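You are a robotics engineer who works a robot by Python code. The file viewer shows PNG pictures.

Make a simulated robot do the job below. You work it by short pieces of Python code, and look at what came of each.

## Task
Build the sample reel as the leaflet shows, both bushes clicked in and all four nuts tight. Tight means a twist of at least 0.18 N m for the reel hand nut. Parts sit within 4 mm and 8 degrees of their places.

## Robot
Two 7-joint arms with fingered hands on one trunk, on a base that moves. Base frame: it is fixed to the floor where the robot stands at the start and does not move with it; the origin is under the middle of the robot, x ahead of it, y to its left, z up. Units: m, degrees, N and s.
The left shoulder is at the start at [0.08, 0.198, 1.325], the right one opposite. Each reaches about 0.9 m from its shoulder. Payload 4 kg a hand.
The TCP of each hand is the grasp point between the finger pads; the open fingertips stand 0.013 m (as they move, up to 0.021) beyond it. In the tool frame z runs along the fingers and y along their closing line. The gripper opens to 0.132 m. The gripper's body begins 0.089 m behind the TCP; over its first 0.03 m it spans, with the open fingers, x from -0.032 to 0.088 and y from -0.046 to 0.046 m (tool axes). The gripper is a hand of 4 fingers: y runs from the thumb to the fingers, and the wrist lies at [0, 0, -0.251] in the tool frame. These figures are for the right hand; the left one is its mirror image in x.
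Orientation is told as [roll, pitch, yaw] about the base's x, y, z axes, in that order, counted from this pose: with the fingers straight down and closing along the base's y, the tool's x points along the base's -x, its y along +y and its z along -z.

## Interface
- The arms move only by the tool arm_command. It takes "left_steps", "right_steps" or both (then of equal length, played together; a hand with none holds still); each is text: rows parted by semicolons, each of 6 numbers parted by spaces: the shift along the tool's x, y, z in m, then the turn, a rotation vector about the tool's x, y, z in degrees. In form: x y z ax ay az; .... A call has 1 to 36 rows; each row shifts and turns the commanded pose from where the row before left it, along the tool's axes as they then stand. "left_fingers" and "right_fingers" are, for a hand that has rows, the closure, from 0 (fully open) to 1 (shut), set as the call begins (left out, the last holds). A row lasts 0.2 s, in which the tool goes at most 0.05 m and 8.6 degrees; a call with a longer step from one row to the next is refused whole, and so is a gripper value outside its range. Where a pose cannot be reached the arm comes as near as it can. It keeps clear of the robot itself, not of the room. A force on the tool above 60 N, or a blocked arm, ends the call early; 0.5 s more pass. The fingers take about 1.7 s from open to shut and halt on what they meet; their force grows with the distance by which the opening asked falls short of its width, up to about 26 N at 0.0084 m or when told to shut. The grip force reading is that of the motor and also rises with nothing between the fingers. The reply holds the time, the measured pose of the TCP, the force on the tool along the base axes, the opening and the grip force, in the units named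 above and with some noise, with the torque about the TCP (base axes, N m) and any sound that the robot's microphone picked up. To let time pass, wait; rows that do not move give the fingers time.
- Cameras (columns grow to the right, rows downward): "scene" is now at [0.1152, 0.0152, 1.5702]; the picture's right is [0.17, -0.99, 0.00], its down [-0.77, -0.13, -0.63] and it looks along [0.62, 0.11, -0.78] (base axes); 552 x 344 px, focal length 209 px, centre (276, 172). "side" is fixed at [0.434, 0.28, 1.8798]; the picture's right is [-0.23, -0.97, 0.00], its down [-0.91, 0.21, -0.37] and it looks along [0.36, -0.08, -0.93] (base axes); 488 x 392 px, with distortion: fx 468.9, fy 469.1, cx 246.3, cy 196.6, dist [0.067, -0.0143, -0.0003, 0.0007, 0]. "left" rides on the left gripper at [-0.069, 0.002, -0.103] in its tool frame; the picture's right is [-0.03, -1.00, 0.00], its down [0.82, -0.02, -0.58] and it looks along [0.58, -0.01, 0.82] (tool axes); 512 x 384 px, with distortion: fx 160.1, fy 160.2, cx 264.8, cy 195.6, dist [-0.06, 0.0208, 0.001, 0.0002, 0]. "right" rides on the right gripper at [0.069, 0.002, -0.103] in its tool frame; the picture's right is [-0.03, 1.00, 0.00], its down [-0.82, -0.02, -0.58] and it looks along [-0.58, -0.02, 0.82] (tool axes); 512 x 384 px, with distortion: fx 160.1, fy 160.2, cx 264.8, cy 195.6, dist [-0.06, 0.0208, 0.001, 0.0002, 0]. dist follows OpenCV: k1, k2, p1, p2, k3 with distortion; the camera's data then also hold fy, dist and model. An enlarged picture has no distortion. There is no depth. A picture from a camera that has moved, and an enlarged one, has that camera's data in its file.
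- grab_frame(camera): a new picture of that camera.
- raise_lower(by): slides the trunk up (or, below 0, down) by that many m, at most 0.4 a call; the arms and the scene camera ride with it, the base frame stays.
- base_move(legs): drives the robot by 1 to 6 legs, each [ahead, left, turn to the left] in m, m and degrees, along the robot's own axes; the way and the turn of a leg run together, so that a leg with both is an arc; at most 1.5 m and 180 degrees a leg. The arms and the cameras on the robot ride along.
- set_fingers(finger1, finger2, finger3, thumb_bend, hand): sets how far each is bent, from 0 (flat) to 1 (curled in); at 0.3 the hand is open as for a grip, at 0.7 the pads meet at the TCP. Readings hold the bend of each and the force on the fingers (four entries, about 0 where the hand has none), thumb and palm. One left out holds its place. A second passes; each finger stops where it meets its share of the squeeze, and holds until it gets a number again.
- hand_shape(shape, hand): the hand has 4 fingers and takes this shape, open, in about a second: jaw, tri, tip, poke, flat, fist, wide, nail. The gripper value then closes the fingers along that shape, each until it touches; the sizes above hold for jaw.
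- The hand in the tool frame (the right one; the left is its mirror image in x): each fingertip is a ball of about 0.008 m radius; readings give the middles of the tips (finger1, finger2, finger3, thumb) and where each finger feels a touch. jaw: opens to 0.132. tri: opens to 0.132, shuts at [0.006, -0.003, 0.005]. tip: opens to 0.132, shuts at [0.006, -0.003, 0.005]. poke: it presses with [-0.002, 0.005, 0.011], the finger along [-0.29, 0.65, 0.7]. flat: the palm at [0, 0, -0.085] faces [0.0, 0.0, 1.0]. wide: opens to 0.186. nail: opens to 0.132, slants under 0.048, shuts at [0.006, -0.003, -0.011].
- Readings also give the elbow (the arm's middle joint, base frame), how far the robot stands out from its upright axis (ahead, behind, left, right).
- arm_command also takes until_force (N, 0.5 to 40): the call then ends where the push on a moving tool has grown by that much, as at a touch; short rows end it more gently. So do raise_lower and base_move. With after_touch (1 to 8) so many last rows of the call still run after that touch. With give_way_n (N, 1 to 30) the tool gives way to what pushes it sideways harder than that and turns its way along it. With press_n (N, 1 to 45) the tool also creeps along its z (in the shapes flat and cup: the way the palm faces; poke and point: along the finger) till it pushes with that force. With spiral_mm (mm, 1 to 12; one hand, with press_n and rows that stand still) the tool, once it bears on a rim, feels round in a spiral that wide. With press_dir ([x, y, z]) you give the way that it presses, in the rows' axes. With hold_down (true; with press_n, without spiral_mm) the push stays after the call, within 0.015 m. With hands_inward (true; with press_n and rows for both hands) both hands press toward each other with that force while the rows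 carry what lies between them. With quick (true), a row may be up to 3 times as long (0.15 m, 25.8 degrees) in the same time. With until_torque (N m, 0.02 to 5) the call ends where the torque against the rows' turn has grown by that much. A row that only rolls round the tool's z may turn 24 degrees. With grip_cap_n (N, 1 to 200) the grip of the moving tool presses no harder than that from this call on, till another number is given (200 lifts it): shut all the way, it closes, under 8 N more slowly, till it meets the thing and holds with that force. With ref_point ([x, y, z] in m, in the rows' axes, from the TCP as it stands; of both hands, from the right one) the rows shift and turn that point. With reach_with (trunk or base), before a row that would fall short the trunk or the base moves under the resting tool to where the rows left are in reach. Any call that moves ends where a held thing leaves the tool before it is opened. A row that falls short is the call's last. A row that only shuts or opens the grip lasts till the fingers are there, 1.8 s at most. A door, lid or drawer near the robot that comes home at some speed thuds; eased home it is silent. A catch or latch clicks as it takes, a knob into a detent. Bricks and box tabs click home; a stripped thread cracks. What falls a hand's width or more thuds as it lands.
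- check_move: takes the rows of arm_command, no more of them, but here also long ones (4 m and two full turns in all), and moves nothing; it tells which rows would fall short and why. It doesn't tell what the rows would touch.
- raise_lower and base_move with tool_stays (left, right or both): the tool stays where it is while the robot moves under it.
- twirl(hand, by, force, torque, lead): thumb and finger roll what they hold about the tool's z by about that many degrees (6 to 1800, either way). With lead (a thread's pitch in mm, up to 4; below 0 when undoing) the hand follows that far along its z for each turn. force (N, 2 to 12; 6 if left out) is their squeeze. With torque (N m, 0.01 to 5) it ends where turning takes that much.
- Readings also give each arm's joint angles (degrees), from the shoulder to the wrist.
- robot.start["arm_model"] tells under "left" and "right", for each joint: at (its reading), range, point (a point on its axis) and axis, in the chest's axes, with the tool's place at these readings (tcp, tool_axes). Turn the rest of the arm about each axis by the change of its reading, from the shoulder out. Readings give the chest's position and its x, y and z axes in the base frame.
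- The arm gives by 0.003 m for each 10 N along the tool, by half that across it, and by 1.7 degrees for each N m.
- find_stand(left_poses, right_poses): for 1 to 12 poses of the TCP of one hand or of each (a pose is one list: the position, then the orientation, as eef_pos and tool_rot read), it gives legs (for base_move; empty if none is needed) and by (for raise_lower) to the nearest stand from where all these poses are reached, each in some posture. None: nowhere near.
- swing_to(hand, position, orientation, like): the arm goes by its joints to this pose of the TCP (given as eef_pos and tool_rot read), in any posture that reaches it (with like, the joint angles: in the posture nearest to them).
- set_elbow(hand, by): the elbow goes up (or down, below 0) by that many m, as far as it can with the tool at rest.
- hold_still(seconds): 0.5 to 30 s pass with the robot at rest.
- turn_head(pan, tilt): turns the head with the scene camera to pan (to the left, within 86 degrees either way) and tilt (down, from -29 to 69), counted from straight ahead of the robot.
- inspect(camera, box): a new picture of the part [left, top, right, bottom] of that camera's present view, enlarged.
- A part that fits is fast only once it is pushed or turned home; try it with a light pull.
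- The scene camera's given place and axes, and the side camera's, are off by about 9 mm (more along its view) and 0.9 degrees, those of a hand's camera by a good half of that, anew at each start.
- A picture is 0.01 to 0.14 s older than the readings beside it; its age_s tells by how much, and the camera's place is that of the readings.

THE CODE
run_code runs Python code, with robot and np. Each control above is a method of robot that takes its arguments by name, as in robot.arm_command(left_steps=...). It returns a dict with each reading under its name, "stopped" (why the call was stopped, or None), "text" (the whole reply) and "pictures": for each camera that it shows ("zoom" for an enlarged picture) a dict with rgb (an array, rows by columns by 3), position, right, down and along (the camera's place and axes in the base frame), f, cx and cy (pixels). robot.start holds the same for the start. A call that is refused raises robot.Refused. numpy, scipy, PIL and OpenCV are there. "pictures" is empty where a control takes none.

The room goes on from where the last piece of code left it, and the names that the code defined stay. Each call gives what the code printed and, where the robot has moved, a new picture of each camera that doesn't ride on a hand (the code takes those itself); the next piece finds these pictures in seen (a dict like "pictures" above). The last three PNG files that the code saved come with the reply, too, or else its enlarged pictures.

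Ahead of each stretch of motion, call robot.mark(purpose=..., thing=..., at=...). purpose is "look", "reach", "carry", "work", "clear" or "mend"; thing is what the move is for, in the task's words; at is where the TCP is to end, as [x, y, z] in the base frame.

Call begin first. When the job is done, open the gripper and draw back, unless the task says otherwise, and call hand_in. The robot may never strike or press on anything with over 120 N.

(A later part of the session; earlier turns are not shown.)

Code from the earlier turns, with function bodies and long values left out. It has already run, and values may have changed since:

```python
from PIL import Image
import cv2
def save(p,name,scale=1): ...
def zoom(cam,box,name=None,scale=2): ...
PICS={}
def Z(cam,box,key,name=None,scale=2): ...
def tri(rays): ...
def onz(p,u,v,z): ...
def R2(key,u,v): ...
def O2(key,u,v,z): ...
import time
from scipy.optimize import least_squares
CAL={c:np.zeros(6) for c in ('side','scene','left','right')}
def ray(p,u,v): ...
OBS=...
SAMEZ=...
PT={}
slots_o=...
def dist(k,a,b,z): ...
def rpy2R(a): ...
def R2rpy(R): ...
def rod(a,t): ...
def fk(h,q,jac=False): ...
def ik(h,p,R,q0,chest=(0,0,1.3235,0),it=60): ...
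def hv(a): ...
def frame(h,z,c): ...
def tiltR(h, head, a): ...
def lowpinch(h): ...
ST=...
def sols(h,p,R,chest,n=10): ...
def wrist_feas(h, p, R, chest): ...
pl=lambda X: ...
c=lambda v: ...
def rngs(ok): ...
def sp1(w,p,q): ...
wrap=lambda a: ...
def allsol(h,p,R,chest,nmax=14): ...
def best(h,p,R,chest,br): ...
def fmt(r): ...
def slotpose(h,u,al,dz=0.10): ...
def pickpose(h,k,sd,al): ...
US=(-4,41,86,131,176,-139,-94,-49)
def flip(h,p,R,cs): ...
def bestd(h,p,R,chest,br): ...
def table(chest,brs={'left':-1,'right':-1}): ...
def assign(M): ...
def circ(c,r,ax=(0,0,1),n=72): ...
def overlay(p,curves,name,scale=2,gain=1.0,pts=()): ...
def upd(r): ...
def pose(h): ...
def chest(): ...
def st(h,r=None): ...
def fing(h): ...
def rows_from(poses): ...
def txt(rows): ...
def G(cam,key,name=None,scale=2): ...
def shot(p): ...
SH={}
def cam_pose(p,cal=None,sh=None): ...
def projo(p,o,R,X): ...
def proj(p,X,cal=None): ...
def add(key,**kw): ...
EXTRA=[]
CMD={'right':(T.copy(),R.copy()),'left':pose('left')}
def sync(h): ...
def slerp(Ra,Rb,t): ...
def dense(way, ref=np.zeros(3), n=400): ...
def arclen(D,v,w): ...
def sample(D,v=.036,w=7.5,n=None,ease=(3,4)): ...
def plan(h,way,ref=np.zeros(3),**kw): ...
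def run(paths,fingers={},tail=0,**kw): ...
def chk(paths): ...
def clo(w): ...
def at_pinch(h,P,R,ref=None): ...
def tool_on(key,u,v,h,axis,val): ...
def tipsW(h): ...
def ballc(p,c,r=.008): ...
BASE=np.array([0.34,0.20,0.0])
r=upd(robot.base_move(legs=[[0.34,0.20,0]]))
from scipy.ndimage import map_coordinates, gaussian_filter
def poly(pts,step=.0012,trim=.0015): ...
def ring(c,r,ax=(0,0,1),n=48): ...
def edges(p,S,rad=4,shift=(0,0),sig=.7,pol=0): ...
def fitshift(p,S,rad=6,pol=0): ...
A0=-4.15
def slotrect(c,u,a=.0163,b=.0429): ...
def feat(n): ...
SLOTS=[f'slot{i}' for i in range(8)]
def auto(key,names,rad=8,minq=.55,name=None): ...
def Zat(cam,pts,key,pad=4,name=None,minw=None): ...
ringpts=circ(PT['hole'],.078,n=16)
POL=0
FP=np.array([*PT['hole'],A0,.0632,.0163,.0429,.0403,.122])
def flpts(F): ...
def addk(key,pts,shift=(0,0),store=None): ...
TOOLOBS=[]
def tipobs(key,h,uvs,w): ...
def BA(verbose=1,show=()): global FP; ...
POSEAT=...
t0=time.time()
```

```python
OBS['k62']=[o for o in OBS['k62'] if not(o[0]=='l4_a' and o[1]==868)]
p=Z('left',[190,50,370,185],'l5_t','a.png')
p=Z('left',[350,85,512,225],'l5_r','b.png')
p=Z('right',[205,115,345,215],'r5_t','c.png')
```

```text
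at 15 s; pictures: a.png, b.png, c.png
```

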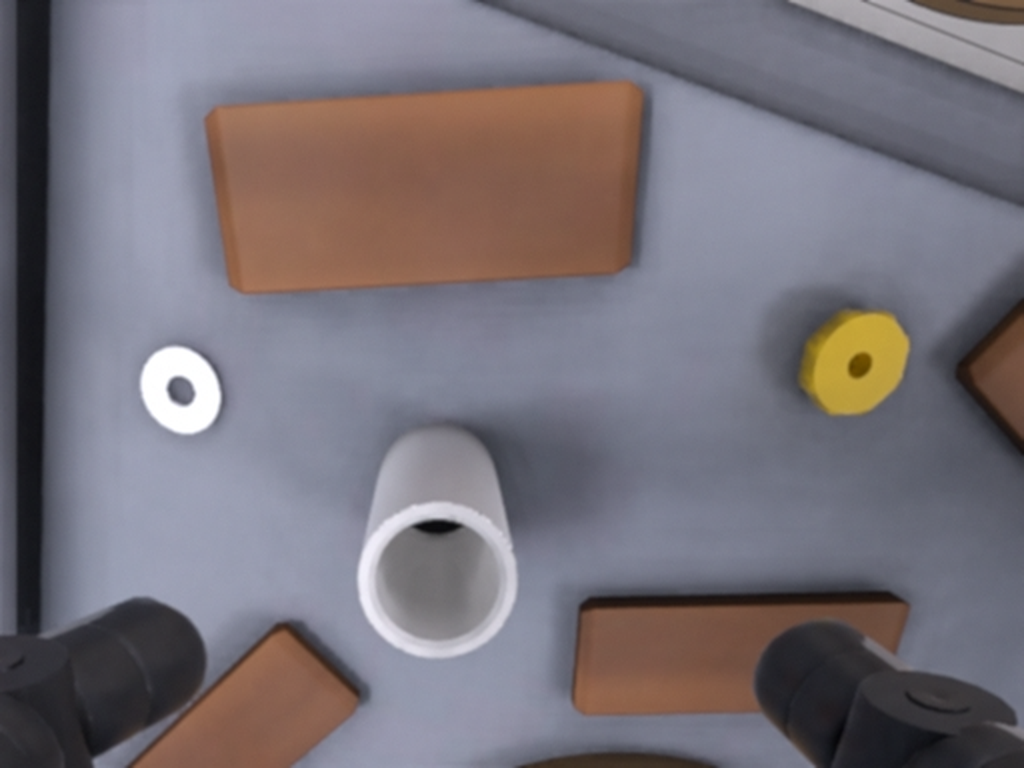

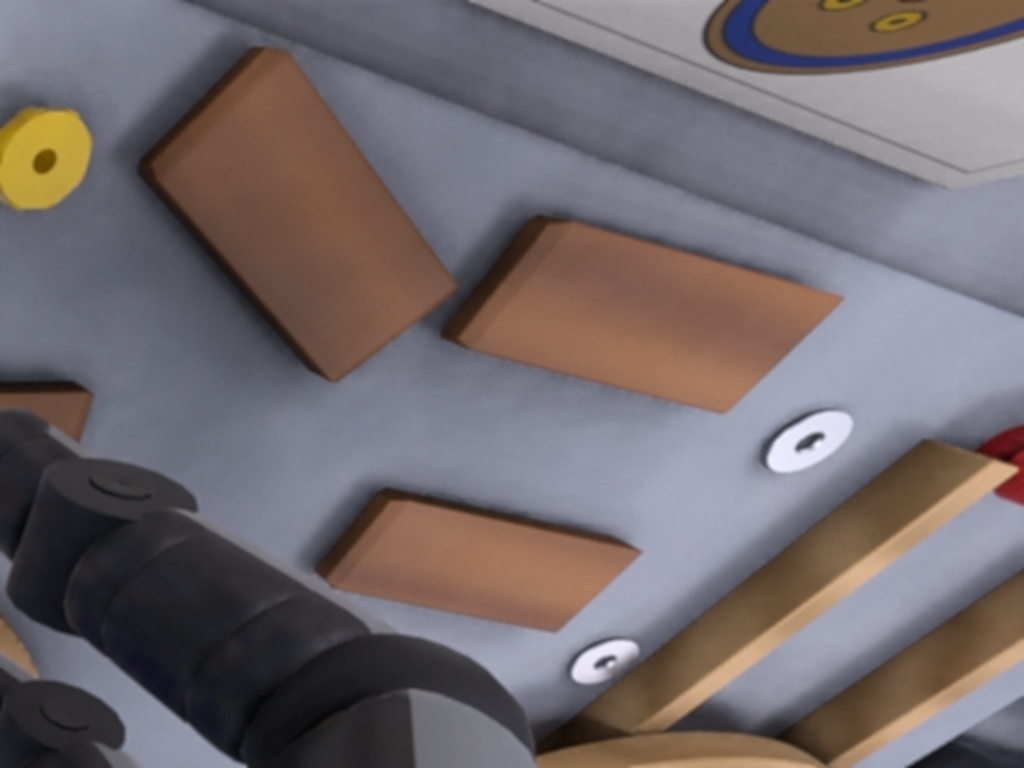

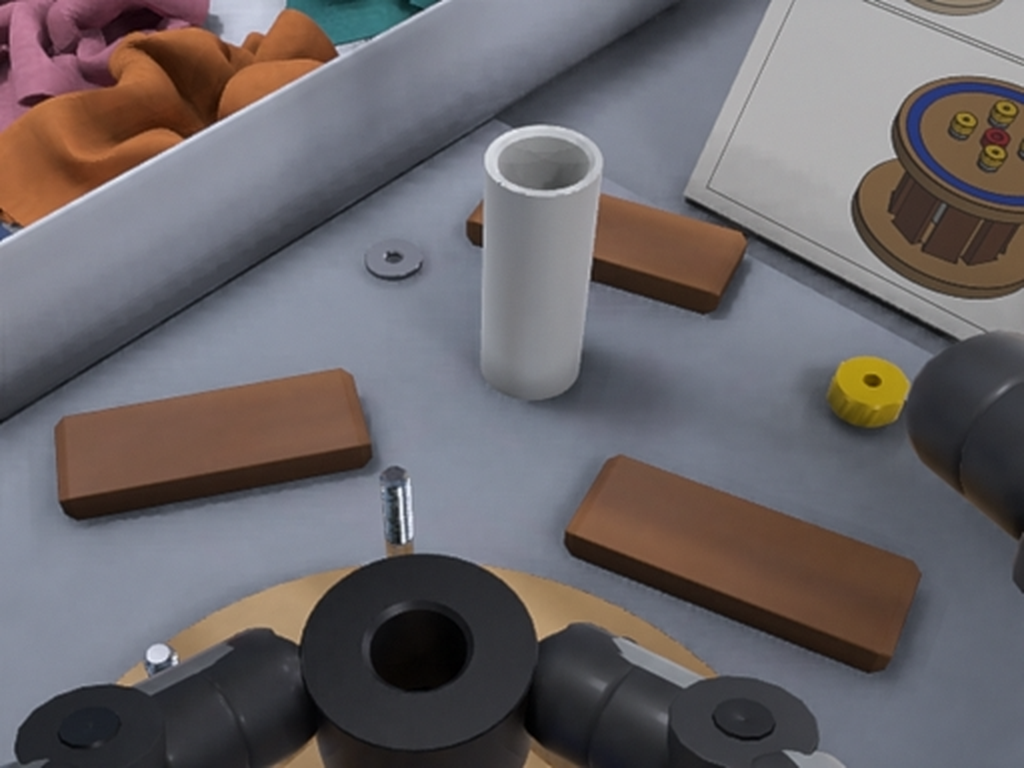

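```python
add('l5_t',w1=(181,390),n1=(860,365),tube=(437,581))
add('l5_r',n1=(44,161),w2=(810,441),w3=(606,661),bL1=(996,461),bL2=(1019,467))
add('r5_t',w1=(393,257),n1=(872,380),tube=(543,159),At=(394,473),Dt=(160,654))
BA(1,show=('hole','tube','lab1','black','w1','n1','w2'))
pm,Rm=pose('right')
print('hole by r5 only',O2('r5_b',505,321,FP[2]), 'chest',chest())
```

```text
side [ 0.7273 -0.4289 -0.4196] [-1.3975  0.296  -3.5246]
scene [0.3362 0.8491 0.1285] [ -7.0318   0.0127 -14.9281]
left [ 0.1133 -0.1333 -0.4928] [-5.9426  1.0282  1.3647]
right [ 0.104   0.2284 -0.3794] [ 2.4874 -0.188  -0.5871]
FP [ 0.6836  0.3281  0.8482 -3.8985  0.0639  0.0164  0.0435  0.0409  0.1238]
shots [('l', [0.07, 0.0, 0.03], [-0.1, -0.4, -0.1]), ('l', [0.04, 0.01, -0.02], [-0.1, 0.1, -0.5]), ('l', [-0.05, -0.01, -0.06], [0.2, -0.2, 0.3]), ('r', [-0.04, 0.04, 0.01], [-0.1, 0.1, -0.3]), ('r', [0.05, -0.05, 0.02], [-0.3, -0.7, -0.0]), ('r', [-0.06, 0.0, -0.02], [0.2, -0.1, 0.3]), ('r', [0.03, -0.08, -0.08], [-0.6, -0.2, -0.1]), ('r', [0.08, 0.03, 0.05], [-0.1, 0.1, -0.2]), ('s', [0.01, 0.02, 0.03], [0.0, -0.0, -0.0]), ('s', [0.0, 0.03, -0.02], [0.1, -0.1, 0.0]), ('s', [-0.0, -0.03, -0.0], [-0.1, 0.2, -0.1])]
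tips [('r2_bk', [0.0, 3.0]), ('r2_bk', [8.0, 3.0]), ('r2_bk', [1.0, -2.0]), ('r2_bk', [3.0, 2.0]), ('l4_f', [3.0, 2.0]), ('l4_f', [-5.0, 5.0]), ('l4_f', [1.0, -0.0]), ('l4_f', [-2.0, 3.0])]
tube [0.8773 0.44   0.9208] []
w1 [0.8895 0.5212 0.8348] []
n1 [0.9368 0.3311 0.8471] []
w2 [0.9082 0.0137 0.8348] []
black [ 0.5326 -0.1246  0.8632] []
s4a [0.954  0.1661 0.8426] [('h_2', [4.9, 0.4])]
lab1 [0.558  0.5755 0.832 ] []
hole [0.6836 0.3281 0.8482] []
hole by r5 only [0.6841 0.3278 0.8482] chest [ 0.3477  0.2016  1.3226 -0.3   ]
at 15 s; pictures: none, as the robot has not moved
```

```python
CEN=FP[:3].copy(); ZF=CEN[2]; ZB=PT['lab1'][2]; A0=FP[3]
p3=np.array([0.5307,-0.125,0.8771]); R3=rpy2R([-0.1,70.2,-165.0])
bt=O2('r3_bk',460,438,PT['black'][2]); BK=R3.T@(bt-p3); print('bush top in tool',BK*1e3,'height',PT['black'][2]-ZB)
Rins=tiltR('right',A0+45,70.2); HB=PT['black'][2]-ZB
pa=plan('right',[at_pinch('right',np.r_[CEN[:2],1.012],Rins,BK),at_pinch('right',np.r_[CEN[:2],0.99],Rins,BK),at_pinch('right',np.r_[CEN[:2],ZF+HB+.007],Rins,BK)],BK,v=.016)
chk({'right':pa})
robot.mark(purpose='carry',thing='black bush',at=pa[-1][0].tolist())
r=run({'right':pa}); fing('right')
Zat('right',circ(CEN+[0,0,.02],.04,n=8),'r6','a.png'); Zat('left',circ(CEN+[0,0,.015],.035,n=8),'l6','b.png'); Zat('scene',circ(CEN+[0,0,.02],.04,n=8),'h6','c.png')
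```

```text
bush top in tool [-12.2949   0.0721   6.9132] height 0.031148193774766186
check: every row is in reach
right fingertips at the last pose, as now bent (base frame): [[0.73, 0.289, 0.916], [0.694, 0.312, 0.882], [0.668, 0.341, 0.882], [0.649, 0.382, 0.916]]
right t 18.3 pos [0.6819, 0.3277, 0.9015] rot [0.1, 69.8, -139.0] F [0.1, 0.7, -0.2] M [0.03, -0.05, 0.01] w 0.1072 gf 6.0 q [-65.5, -46.3, 35.4, 99.4, -41.5, -35.0, 154.0] stopped: None
   err mm [0.0852 1.0365 1.2599] deg [-0.2885  0.2792 -0.1954] rows 14
TEXT: ["right joints allow a turn about the tool's z of: [20.0, -350.0]"]
right tips [[0.0177, 0.0613, 0.0048], [-0.0179, 0.02, 0.0051], [-0.018, -0.0188, 0.0052], [0.0178, -0.0619, 0.0052]] ff [0.0, 6.2, 6.3, 0.0, 0.0, 0.1] bend [0.38, 0.63, 0.64, 0.41] [('right_touch', [None, [-0.0181, 0.0138, 0.0048], [-0.0189, -0.0149, 0.0036], None])]
Traceback (most recent call last):
  File "code41", line 10, in <module>
    Zat('right',circ(CEN+[0,0,.02],.04,n=8),'r6','a.png'); Zat('left',circ(CEN+[0,0,.015],.035,n=8),'l6','b.png'); Zat('scene',circ(CEN+[0,0,.02],.04,n=8),'h6','c.png')
    ~~~^^^^^^^^^^^^^^^^^^^^^^^^^^^^^^^^^^^^^^^^^^^^^^^^^^
  File "code37", line 59, in Zat
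    uv=proj(g,np.array(pts)); lo=uv.min(0)-pad; hi=uv.max(0)+pad; c=(lo+hi)/2; sz=np.maximum(hi-lo,np.array([W,H])/6 if minw is None else minw)
                                 ~~~~~~~~~^~~~
numpy._core._exceptions._UFuncNoLoopError: ufunc 'subtract' did not contain a loop with signature matching types (dtype('float64'), dtype('<U5')) -> None
at 18 s; pictures: scene, side
```

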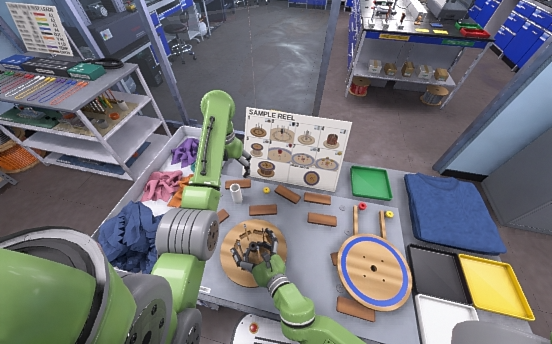

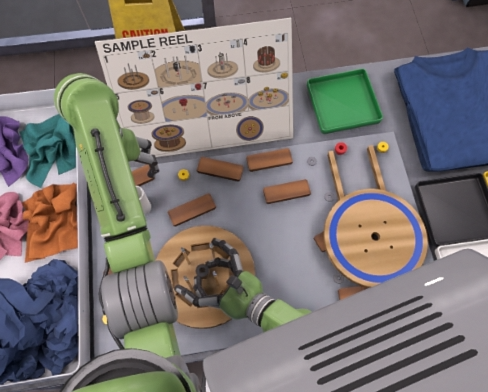

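```python
_Zat=Zat
def Zat(cam,pts,key,name=None,pad=4,minw=None): return _Zat(cam,pts,key,pad,name,minw)
pm,Rm=pose('right'); bt=pm+Rm@BK; print('bush top - hole',(bt-CEN)*1e3)
for cam,n in (('right','a.png'),('left','b.png'),('side','c.png')):
    p=Zat(cam,circ(CEN+[0,0,.02],.04,n=8),cam[0]+'6')
    overlay(p,[circ(bt,.0145),circ(bt-[0,0,HB],.0098),circ(CEN,.011)],n,gain=1.3)
```

```text
bush top - hole [ 0.0223  0.9603 39.3922]
at 18 s; pictures: a.png, b.png, c.png
```

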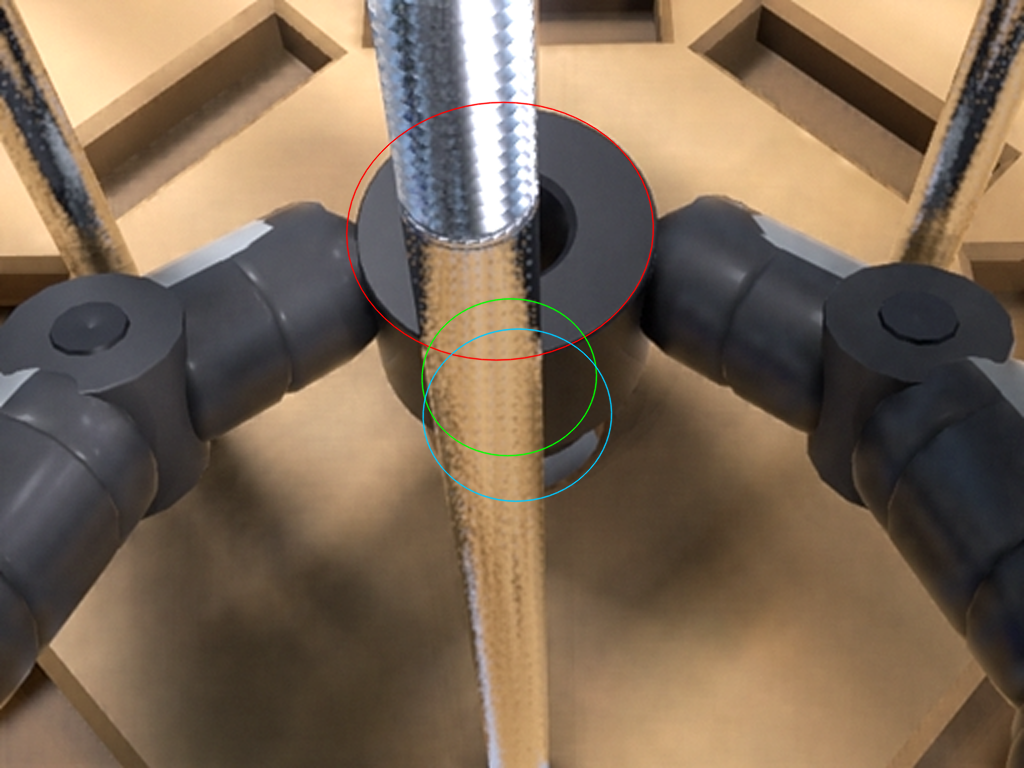

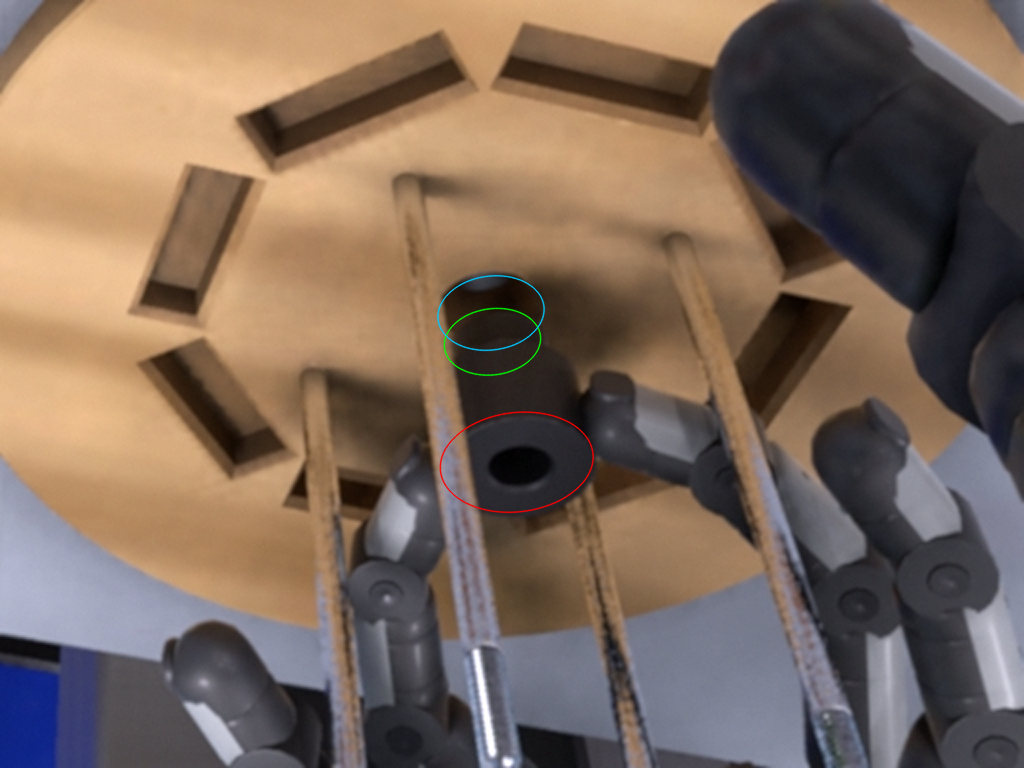

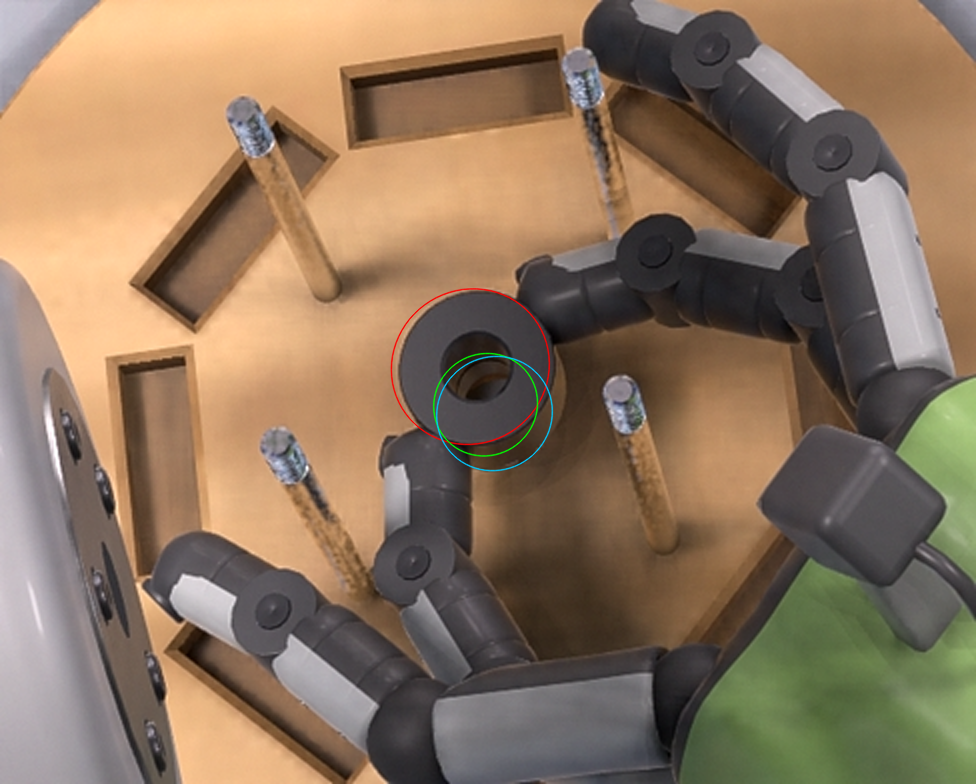

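```python
def line(h,d,n): 
    p0,R_=CMD[h]; return [(p0+np.array(d)*k/n,R_) for k in range(n+1)]
pa=line('right',[0,0,-.023],8)
robot.mark(purpose='work',thing='black bush',at=pa[-1][0].tolist())
r=run({'right':pa},until_force=8); fing('right')
pm,Rm=pose('right'); bt=pm+Rm@BK; print('bush top - hole',(bt-CEN)*1e3)
for cam,n in (('right','a.png'),('left','b.png'),('side','c.png')):
    p=Zat(cam,circ(CEN+[0,0,.02],.04,n=8),cam[0]+'7')
    overlay(p,[circ(bt,.0145),circ(CEN+[0,0,.018],.0145)],n,gain=1.3)
```

```text
right t 20.3 pos [0.6808, 0.3291, 0.8808] rot [0.6, 70.5, -138.5] F [1.9, -2.4, 4.7] M [-0.04, 0.0, -0.06] w 0.1072 gf 7.5 q [-65.6, -43.1, 31.0, 97.4, -48.1, -32.5, 159.6] stopped: None
   err mm [-1.0148  2.4365  3.5599] deg [ 0.0464 -0.3585 -0.1665] rows 8
TEXT: ["right joints allow a turn about the tool's z of: [10.0, -360.0]", 'heard: snap']
right tips [[0.0177, 0.0613, 0.0048], [-0.0179, 0.02, 0.0051], [-0.0184, -0.0185, 0.004], [0.0178, -0.0619, 0.0052]] ff [0.0, 8.2, 6.3, 0.1, 0.0, 0.1] bend [0.38, 0.63, 0.64, 0.41] [('right_touch', [None, [-0.0176, 0.0144, 0.0043], [-0.0192, -0.0136, 0.004], None])]
bush top - hole [-0.9235  2.4423 18.7209]
at 20 s; pictures: scene, side, a.png, b.png, c.png
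```

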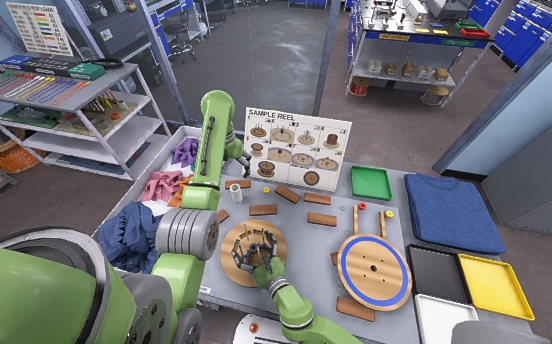

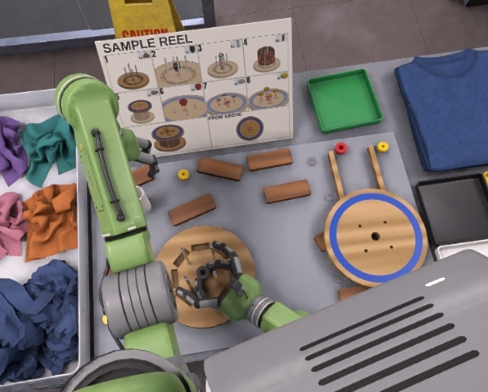

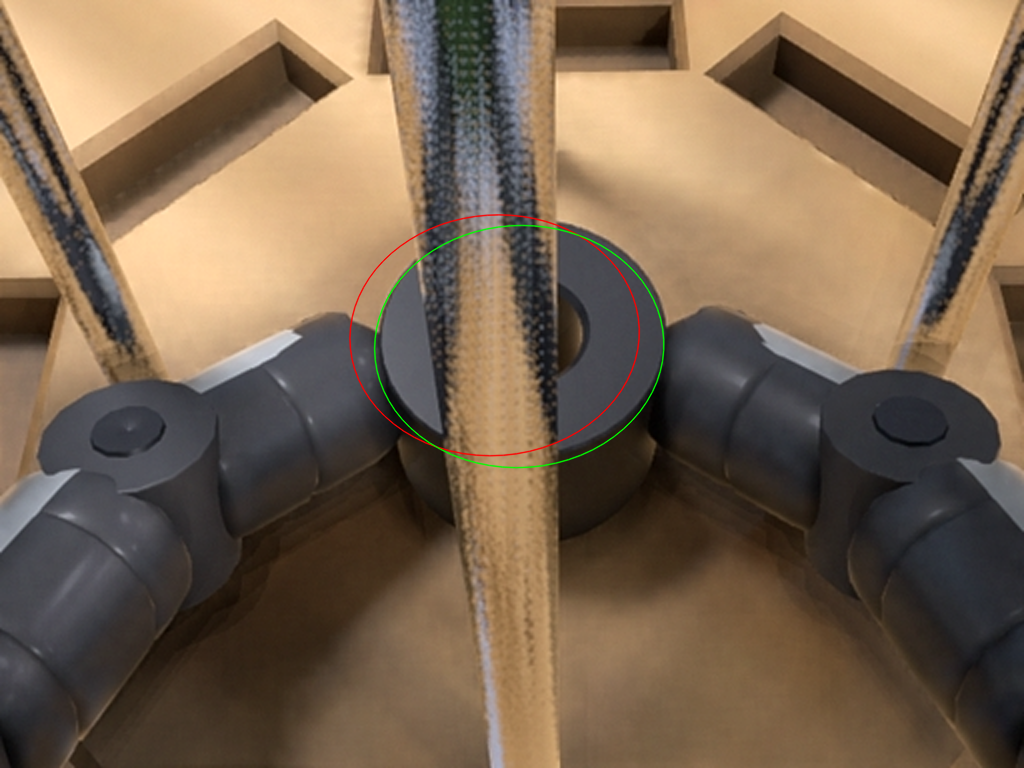

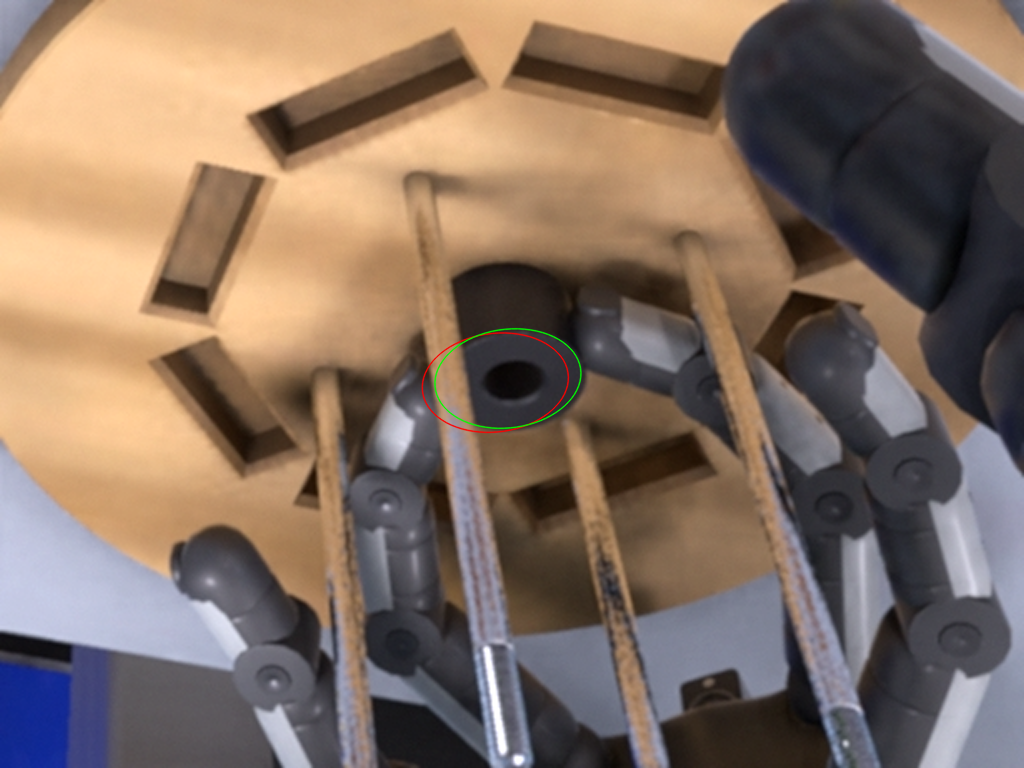

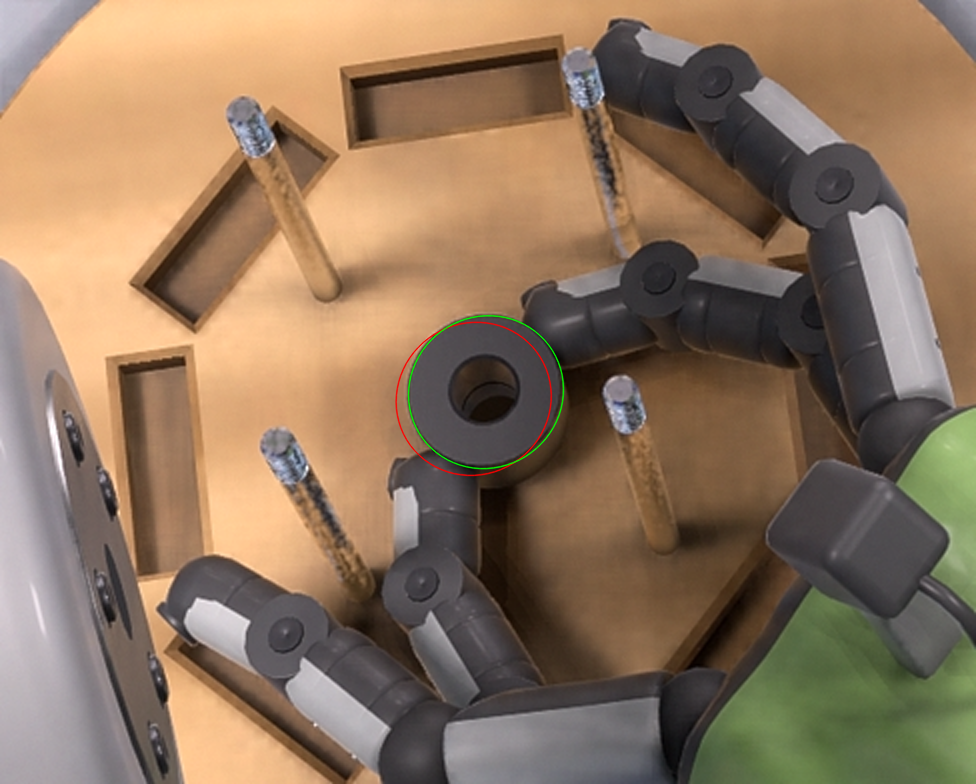

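```python
pa=line('right',[0.0003,-0.0005,.0038],3)
robot.mark(purpose='work',thing='black bush',at=pa[-1][0].tolist())
r=run({'right':pa},tail=3); fing('right'); print(r.get('right_mean force'))
pm,Rm=pose('right'); bt=pm+Rm@BK; print('bush top - hole',(bt-CEN)*1e3)
p=Zat('left',circ(CEN+[0,0,.02],.04,n=8),'l8'); overlay(p,[circ(CEN+[0,0,.018],.0145)],'a.png',gain=1.6)
```

```text
right t 21.6 pos [0.6822, 0.3294, 0.8813] rot [0.7, 70.4, -138.4] F [1.9, 0.5, -2.9] M [0.03, -0.01, -0.01] w 0.1072 gf 6.6 q [-65.8, -43.5, 31.2, 97.8, -47.6, -33.0, 159.4] stopped: None
   err mm [0.0852 3.2365 0.2599] deg [-0.045  -0.306  -0.1605] rows 6
TEXT: ["right joints allow a turn about the tool's z of: [10.0, -360.0]"]
right tips [[0.0177, 0.0613, 0.0048], [-0.0179, 0.02, 0.0051], [-0.0181, -0.0184, 0.0056], [0.0178, -0.0619, 0.0052]] ff [0.0, 7.2, 6.1, 0.0, 0.0, 0.0] bend [0.38, 0.63, 0.64, 0.41] [('right_touch', [None, [-0.0182, 0.0148, 0.0049], [-0.0187, -0.0137, 0.0041], None])]
[1.36, 0.34, -2.23]
bush top - hole [ 0.4636  2.7204 19.2168]
at 22 s; pictures: scene, side, a.png
```

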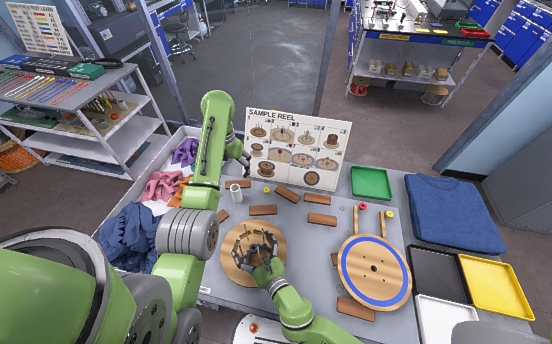

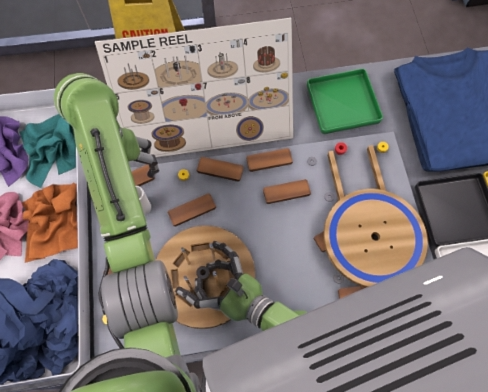

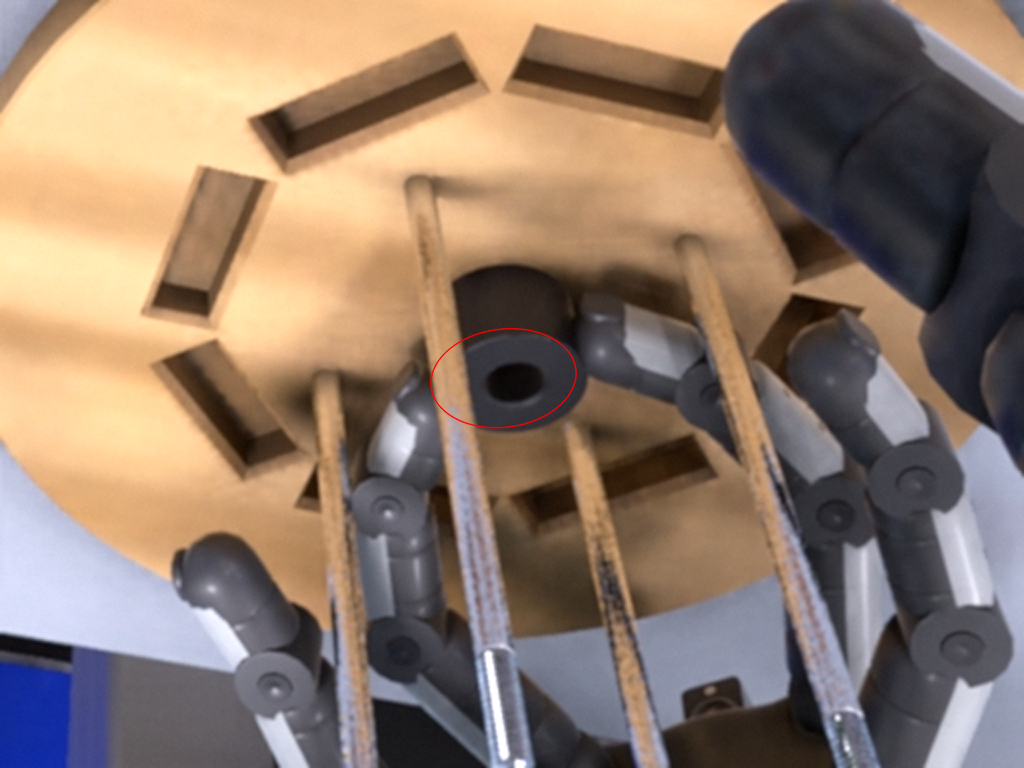

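```python
ZS=ZB+.0105
def stfit(k,qs):
    P=np.array([O2(k,*q,ZS) for q in qs]); c=P.mean(0); d=(P[1]+P[2]-P[0]-P[3])/2
    print(k,c,np.degrees(np.arctan2(d[1],d[0])),np.linalg.norm(d),np.linalg.norm(P[0]-P[3]),np.linalg.norm(P[1]-P[2])); return (tuple(c[:2]),round(float(np.degrees(np.arctan2(d[1],d[0]))),1))
ST[1]=stfit('s_1',[(158,317),(615,115),(697,262),(228,479)])
stfit('l5_t',[(216,108),(633,80),(620,271),(243,293)])
ST[2]=stfit('s_2',[(125,618),(495,457),(559,582),(183,752)])
ST[3]=stfit('s_2',[(436,112),(815,190),(781,326),(400,245)])
ST[4]=stfit('s_3',[(121,178),(578,93),(620,256),(150,344)])
ST[5]=stfit('s_3',[(310,545),(783,451),(828,620),(346,718)])
ST[6]=stfit('s_4',[(448,65),(311,306),(406,349),(541,108)])
AMAX={}
for k,(a,b) in {1:(35,45),2:(55,55),3:(40,55),4:(55,55),5:(55,55),6:(55,35),7:(45,0),8:(35,0)}.items():
    AMAX[k,ST[k][1]]=a; AMAX[k,wrap(ST[k][1]+180)]=b
for cz in (1.42,1.38):
  ch=np.array((0.347,0.203,cz,0)); print(ch)
  for h in ('left','right'):
    for cs in (1,-1):
      for u in US:
        L=[(al,bestd(h,*flip(h,*slotpose(h,u,al,0.105),cs),ch,-1)) for al in (25,35,45,55)]
        if any(r[0]>5 for a,r in L) and (cs>0 or u in(-4,41)) and (cz>1.4 or u in(-4,41)): print(' ',h,cs,'slot',u,[f'{al}:'+fmt(r) for al,r in L])
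    for (k,sd),am in AMAX.items():
        L=[(al,bestd(h,*pickpose(h,k,sd,al),ch,-1)) for al in (25,35,45,55) if al<=am]
        if any(r[0]>5 for a,r in L) and cz>1.4: print(' ',h,'stave',k,round(sd),[f'{al}:'+fmt(r) for al,r in L])
```

```text
s_1 [0.952  0.4578 0.8425] -75.170067629367 0.1018617799368781 0.04012150143045081 0.03876758815098622
l5_t [0.951  0.4584 0.8425] -75.70828569403925 0.1034749147010709 0.03955692310680477 0.03958381290915842
s_2 [0.8453 0.3264 0.8425] -76.77037435916637 0.10182502786726862 0.03911123375949865 0.03811744056229868
s_2 [0.9352 0.2404 0.8425] -115.59571937746719 0.10194373243949205 0.03937455477909651 0.0397725569785114
s_3 [0.9333 0.1162 0.8425] -90.90243920836586 0.10197369535695351 0.04001387799560824 0.04008632261151958
s_3 [0.8413 0.0956 0.8425] -90.38021504742231 0.10263877465604959 0.03953502708909419 0.039303502110377316
s_4 [0.7679 0.4989 0.8425] 143.20725325491824 0.10040856323106488 0.04023875431669801 0.03963271229123511
[0.347 0.203 1.42  0.   ]
  left 1 slot -4 ['25:--', '35:--', '45:-1[80,-165,172]', '55:12[68,-152,160]']
  left 1 slot 86 ['25:11[111,-153,-158]', '35:13[101,-147,-159]', '45:17[94,-145,-155]', '55:20[86,-142,-152]']
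  left 1 slot 131 ['25:21[113,-143,-149]', '35:27[103,-137,-145]', '45:32[93,-132,-138]', '55:40[79,-124,-132]']
  left 1 slot 176 ['25:--', '35:--', '45:64[-14,-100,35]', '55:80[-6,-84,-3]']
  left 1 slot -139 ['25:30[0,-134,91]', '35:34[2,-130,81]', '45:39[4,-125,71]', '55:40[10,-124,61]']
  left 1 slot -94 ['25:-11[47,-175,137]', '35:7[34,-157,117]', '45:22[27,-142,104]', '55:28[27,-136,96]']
  left 1 slot -49 ['25:--', '35:-5[64,-169,152]', '45:-0[61,-164,146]', '55:16[49,-148,131]']
  left -1 slot -4 ['25:--', '35:--', '45:-1[80,-165,-8]', '55:12[68,-152,-20]']
  left -1 slot 41 ['25:--', '35:-11[111,-175,25]', '45:7[90,-157,9]', '55:22[73,-142,-3]']
  left stave 1 -75 ['25:80[51,-84,9]', '35:--']
  left stave 2 -77 ['25:81[51,-83,20]', '35:78[62,-86,11]', '45:73[73,-91,5]', '55:67[84,-97,-1]']
  left stave 2 103 ['25:61[12,-103,-106]', '35:57[8,-107,-99]', '45:--', '55:--']
  left stave 3 64 ['25:32[5,-98,-140]', '35:--', '45:--', '55:--']
  left stave 4 -91 ['25:91[48,-73,24]', '35:101[61,-63,1]', '45:--', '55:--']
  left stave 5 -90 ['25:90[47,-74,32]', '35:89[59,-75,22]', '45:89[71,-75,10]', '55:80[84,-83,8]']
  left stave 6 143 ['25:54[20,-110,-91]', '35:45[20,-119,-83]', '45:--', '55:--']
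  left stave 6 -37 ['25:85[49,-79,29]', '35:85[60,-79,16]']
  left stave 7 -96 ['25:104[34,-60,62]', '35:113[45,-51,45]', '45:107[57,-56,39]']
  left stave 8 -76 ['25:105[31,-56,67]', '35:120[42,-44,49]']
  right 1 slot -4 ['25:--', '35:--', '45:--', '55:15[56,-111,157]']
  right 1 slot 131 ['25:--', '35:--', '45:34[13,-130,87]', '55:38[16,-126,81]']
  right 1 slot 176 ['25:56[-28,-108,63]', '35:62[-22,-102,54]', '45:62[-13,-102,43]', '55:62[-3,-102,34]']
  right 1 slot -139 ['25:115[-49,-45,-7]', '35:119[-31,-45,-22]', '45:108[-10,-56,-38]', '55:92[5,-72,-44]']
  right 1 slot -94 ['25:24[95,-99,-148]', '35:35[84,-100,-137]', '45:48[75,-105,-124]', '55:55[66,-109,-115]']
  right 1 slot -49 ['25:21[112,-142,-151]', '35:24[103,-139,-148]', '45:26[94,-137,-146]', '55:27[83,-134,-145]']
  right -1 slot -4 ['25:--', '35:--', '45:--', '55:53[56,-111,-23]']
  right stave 2 103 ['25:83[50,-81,24]', '35:83[61,-81,14]', '45:80[73,-84,5]', '55:79[85,-82,-14]']
  right stave 3 64 ['25:98[41,-66,47]', '35:102[52,-62,35]', '45:99[65,-64,27]', '55:88[76,-71,26]']
  right stave 4 89 ['25:79[51,-85,14]', '35:78[62,-86,5]', '45:--', '55:--']
  right stave 5 -90 ['25:58[12,-106,-114]', '35:58[4,-106,-107]', '45:--', '55:--']
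  right stave 5 90 ['25:75[52,-89,13]', '35:70[63,-94,8]', '45:65[74,-99,2]', '55:59[84,-105,-2]']
  right stave 7 -96 ['25:47[21,-117,-97]', '35:44[19,-120,-86]', '45:39[20,-125,-77]']
  right stave 8 -76 ['25:43[17,-121,-129]', '35:51[4,-111,-121]']
[0.347 0.203 1.38  0.   ]
  left -1 slot 41 ['25:--', '35:--', '45:--', '55:13[81,-151,6]']
  right 1 slot -4 ['25:--', '35:--', '45:--', '55:7[87,-153,-165]']
  right -1 slot -4 ['25:--', '35:--', '45:--', '55:26[73,-138,0]']
at 22 s; pictures: none, as the robot has not moved
```

```python
ch=np.array((0.347,0.203,1.42,0))
for hd_ in (-49,-139):
  for tl in (0,10):
    print(hd_,tl,[fmt(best('left',np.array(P),tiltR('left',hd_,tl),ch,-1)) for P in ([*CEN[:2],.93],[*CEN[:2],1.0],[CEN[0]+.08,CEN[1],1.0],[.877,.44,1.01])],fmt(best('left',np.array([.877,.44,.914]),tiltR('left',hd_,tl),chest(),-1)))
print(PT['tube'],ZB,ZF,FP)
```

```text
-49 0 ['54[35,-110,92]', '34[47,-130,104]', '34[47,-130,100]', '48[39,-116,75]'] 46[40,-118,76]
-49 10 ['59[40,-105,84]', '42[49,-122,94]', '46[47,-118,89]', '51[46,-113,69]'] 49[47,-115,70]
-139 0 ['54[35,-110,2]', '34[47,-130,14]', '34[47,-130,10]', '48[39,-116,-15]'] 46[40,-118,-14]
-139 10 ['45[48,-119,0]', '22[64,-142,17]', '27[59,-137,11]', '37[50,-127,-11]'] 37[50,-127,-12]
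[0.8773 0.44   0.9208] 0.8320419789047362 0.8481820876300465 [ 0.6836  0.3281  0.8482 -3.8985  0.0639  0.0164  0.0435  0.0409  0.1238]
at 22 s; pictures: none, as the robot has not moved
```

```python
robot.mark(purpose='clear',thing='black bush',at=(CMD['right'][0]+[0,0,.06]).tolist())
r=upd(robot.set_fingers(hand='right',finger2=0.598,finger3=0.598)); st('right'); fing('right')
p0,R_=CMD['right']
pa=plan('right',[(p0-.008*hv(41)+[0,0,.010],R_),(p0-.015*hv(41)+[0,0,.06],R_)],v=.008)
Rt=tiltR('left',A0-45,0)
pb=plan('left',[(np.r_[PT['tube'][:2],0.95],Rt),(np.r_[PT['tube'][:2],0.914],Rt)],v=.02)
chk({'right':pa,'left':pb})
robot.mark(purpose='reach',thing='tube',at=pb[-1][0].tolist())
r=run({'right':pa,'left':pb},{'left':clo(.06)})
p=Z('left',[190,130,340,245],'l9'); overlay(p,[circ(PT['tube'],.019)]+[ballc(p,t) for t in tipsW('left')],'a.png')
p=Zat('side',circ(CEN+[0,0,.02],.04,n=8),'s9'); overlay(p,[circ(CEN+[0,0,.018],.0145)]+[poly(slotrect(CEN+FP[4]*hv(A0+45*i),A0+45*i,FP[5],FP[6]))[:,0] for i in range(8)],'b.png')
```

```text
right t 22.5 pos [0.6812, 0.3285, 0.8824] rot [0.7, 70.4, -138.4] F [-0.1, 0.3, 0.1] M [-0.01, 0.02, 0.03] w 0.1072 gf 0.0 q [-65.9, -43.6, 31.4, 97.9, -47.4, -33.0, 159.3] stopped: None
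right tips [[0.0177, 0.0613, 0.0048], [-0.0183, 0.0272, 0.0051], [-0.0183, -0.0265, 0.0052], [0.0178, -0.0619, 0.0052]] ff [0.0, 0.0, 0.0, 0.1, 0.0, 0.0] bend [0.38, 0.59, 0.59, 0.41] [('right_touch', [None, [-0.0182, 0.0148, 0.0049], [-0.0187, -0.0137, 0.0041], None])]
check: every row is in reach
left fingertips at the last pose, as now bent (base frame): [[0.922, 0.455, 0.909], [0.899, 0.483, 0.909], [0.831, 0.423, 0.91], [0.855, 0.396, 0.909]]
right fingertips at the last pose, as now bent (base frame): [[0.719, 0.279, 0.957], [0.687, 0.296, 0.923], [0.652, 0.337, 0.923], [0.639, 0.372, 0.956]]
right t 25.6 pos [0.67, 0.3173, 0.9414] rot [0.7, 70.4, -138.4] F [0.3, -1.5, 0.5] M [0.03, 0.0, -0.02] w 0.1072 gf 0.0 q [-67.7, -50.6, 36.5, 108.2, -36.5, -40.9, 151.1] stopped: None
   err mm [-0.7941  0.9774  0.3599] deg [-0.045  -0.306  -0.1605] rows 14
left t 25.6 pos [0.8774, 0.4394, 0.9131] rot [-0.3, 0.0, -48.9] F [-0.5, 0.5, 0.7] M [0.01, 0.0, 0.0] w 0.0604 gf 0.0 q [5.4, -6.9, 73.3, 39.4, 50.0, -134.2, 85.7] stopped: None
   err mm [ 0.1403 -0.5517 -0.9   ] deg [-0.1972  0.2261 -0.0015] rows 14
TEXT: ["left joints allow a turn about the tool's z of: [280.0, -90.0]", "right joints allow a turn about the tool's z of: [20.0, -330.0]"]
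at 26 s; pictures: scene, side, a.png, b.png
```

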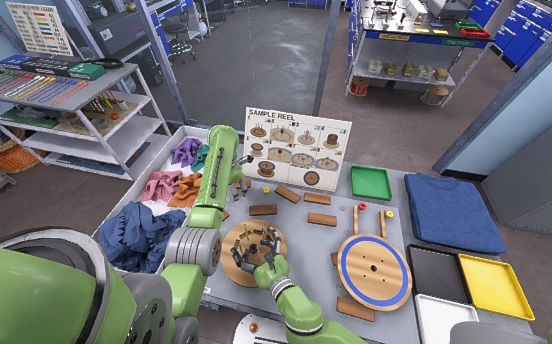

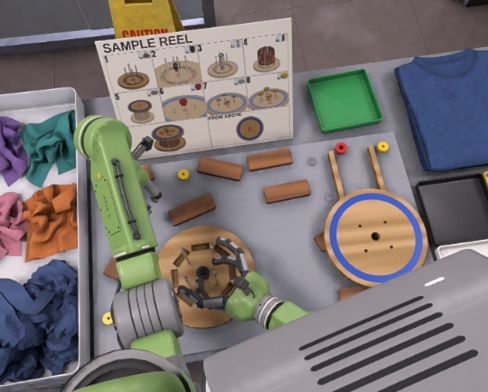

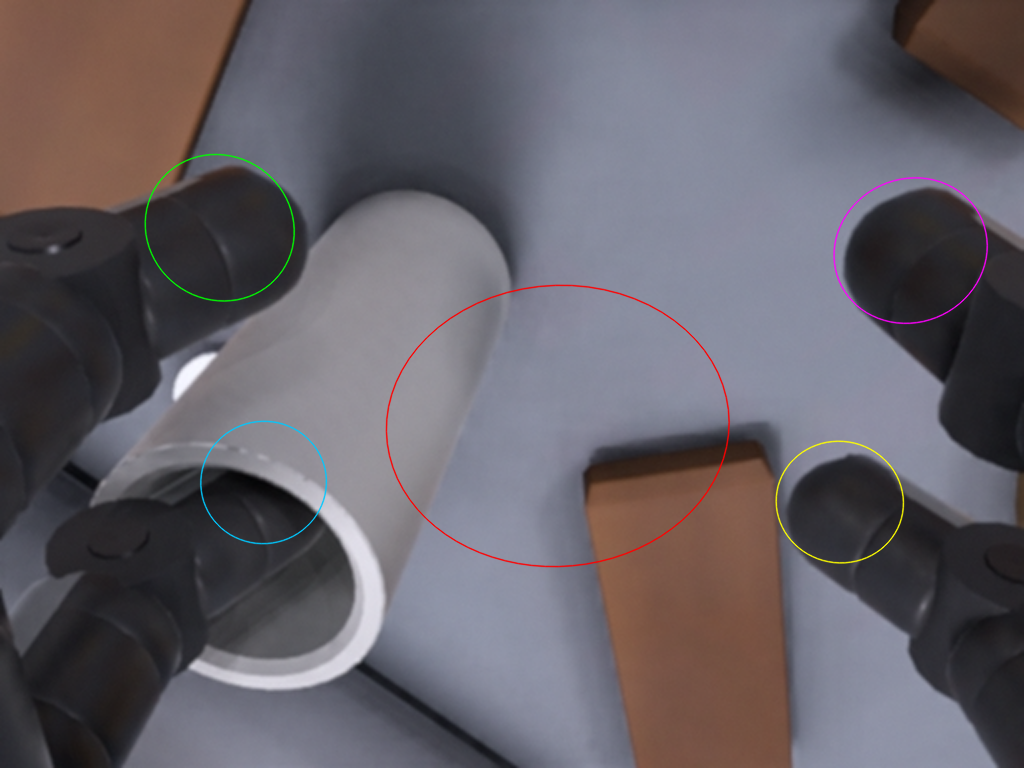

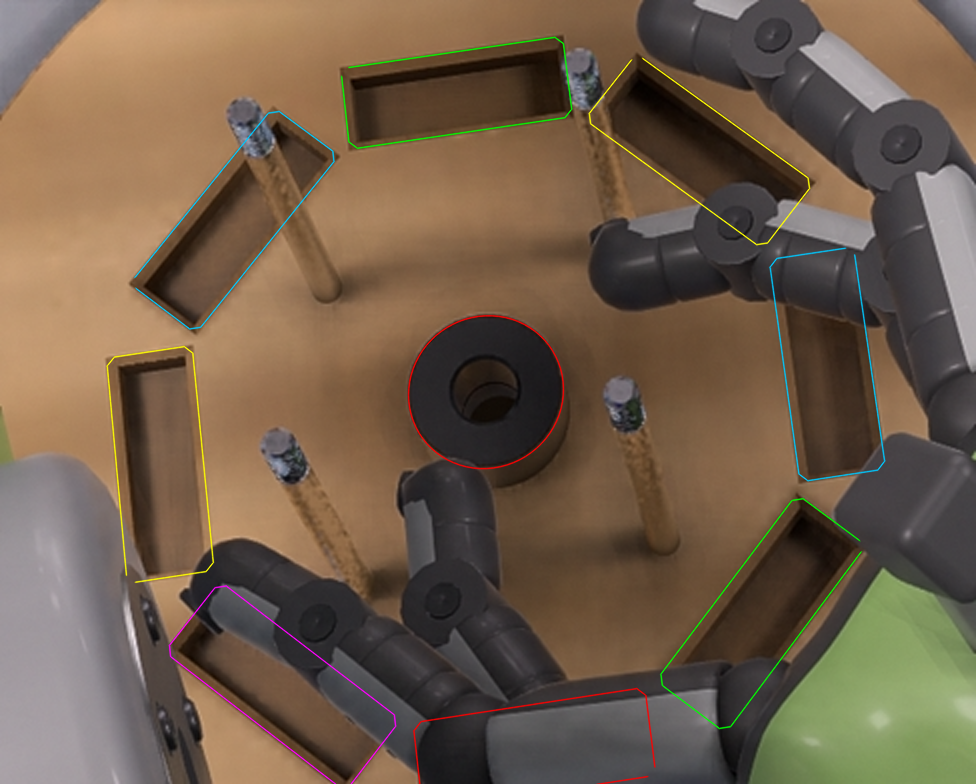

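```python
for p_,R_ in pb: print(p_,R2rpy(R_))
print(txt(rows_from(pb)))
fing('left')
Zat('scene',circ(np.r_[PT['tube'][:2],.9],.07,n=8),'h9','a.png'); G('left','l9f','b.png'); Zat('right',circ(np.r_[PT['tube'][:2],.89],.09,n=8),'r9','c.png')
```

```text
[0.8816 0.4357 1.0193] [ 0.2 -0.1  9.6]
[0.8815 0.4358 1.0193] [ 0.1972 -0.096   8.3656]
[0.8812 0.4361 1.0191] [ 0.1882 -0.0842  4.6624]
[0.8808 0.4365 1.0182] [ 0.1717 -0.0659 -1.5096]
[0.8802 0.437  1.0161] [ 0.1494 -0.0465 -8.916 ]
[0.8797 0.4376 1.0127] [  0.1248  -0.0302 -16.3224]
[0.8791 0.4381 1.0077] [  0.0982  -0.0171 -23.7289]
[0.8786 0.4387 1.0006] [  0.0702  -0.0076 -31.1353]
[0.878  0.4392 0.9902] [  0.0413  -0.0018 -38.5417]
[0.8775 0.4397 0.9732] [  0.0129   0.0002 -45.678 ]
[0.8773 0.4399 0.9535] [  0.0003   0.     -48.8279]
[0.8773 0.44   0.9362] [  0.       0.     -48.8985]
[0.8773 0.44   0.9239] [  0.       0.     -48.8985]
[0.8773 0.44   0.9165] [  0.       0.     -48.8985]
[0.8773 0.44   0.914 ] [  0.       0.     -48.8985]
0.00008 0.00010 0.00001 0.005 -0.000 1.234; 0.00023 0.00031 0.00020 0.015 -0.001 3.703; 0.00042 0.00048 0.00090 0.025 -0.001 6.172; 0.00057 0.00052 0.00211 0.030 -0.001 7.406; 0.00063 0.00044 0.00341 0.030 -0.001 7.406; 0.00068 0.00035 0.00499 0.030 -0.001 7.406; 0.00072 0.00026 0.00711 0.030 -0.001 7.406; 0.00075 0.00016 0.01038 0.030 -0.001 7.406; 0.00074 0.00006 0.01694 0.028 -0.001 7.136; 0.00033 -0.00001 0.01975 0.013 -0.001 3.150; 0.00001 -0.00000 0.01728 0.000 -0.000 0.071; -0.00000 0.00000 0.01234 0.000 0.000 0.000; 0.00000 -0.00000 0.00741 0.000 0.000 0.000; 0.00000 0.00000 0.00247 0.000 0.000 0.000
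left tips [[-0.0174, 0.0384, 0.0055], [0.0181, 0.0372, 0.0054], [0.0183, -0.0383, 0.0053], [-0.0177, -0.0384, 0.005]] ff [0.0, 0.0, 0.0, 0.0, 0.1, 0.0] bend [0.52, 0.52, 0.52, 0.52] []
at 26 s; pictures: a.png, b.png, c.png
```

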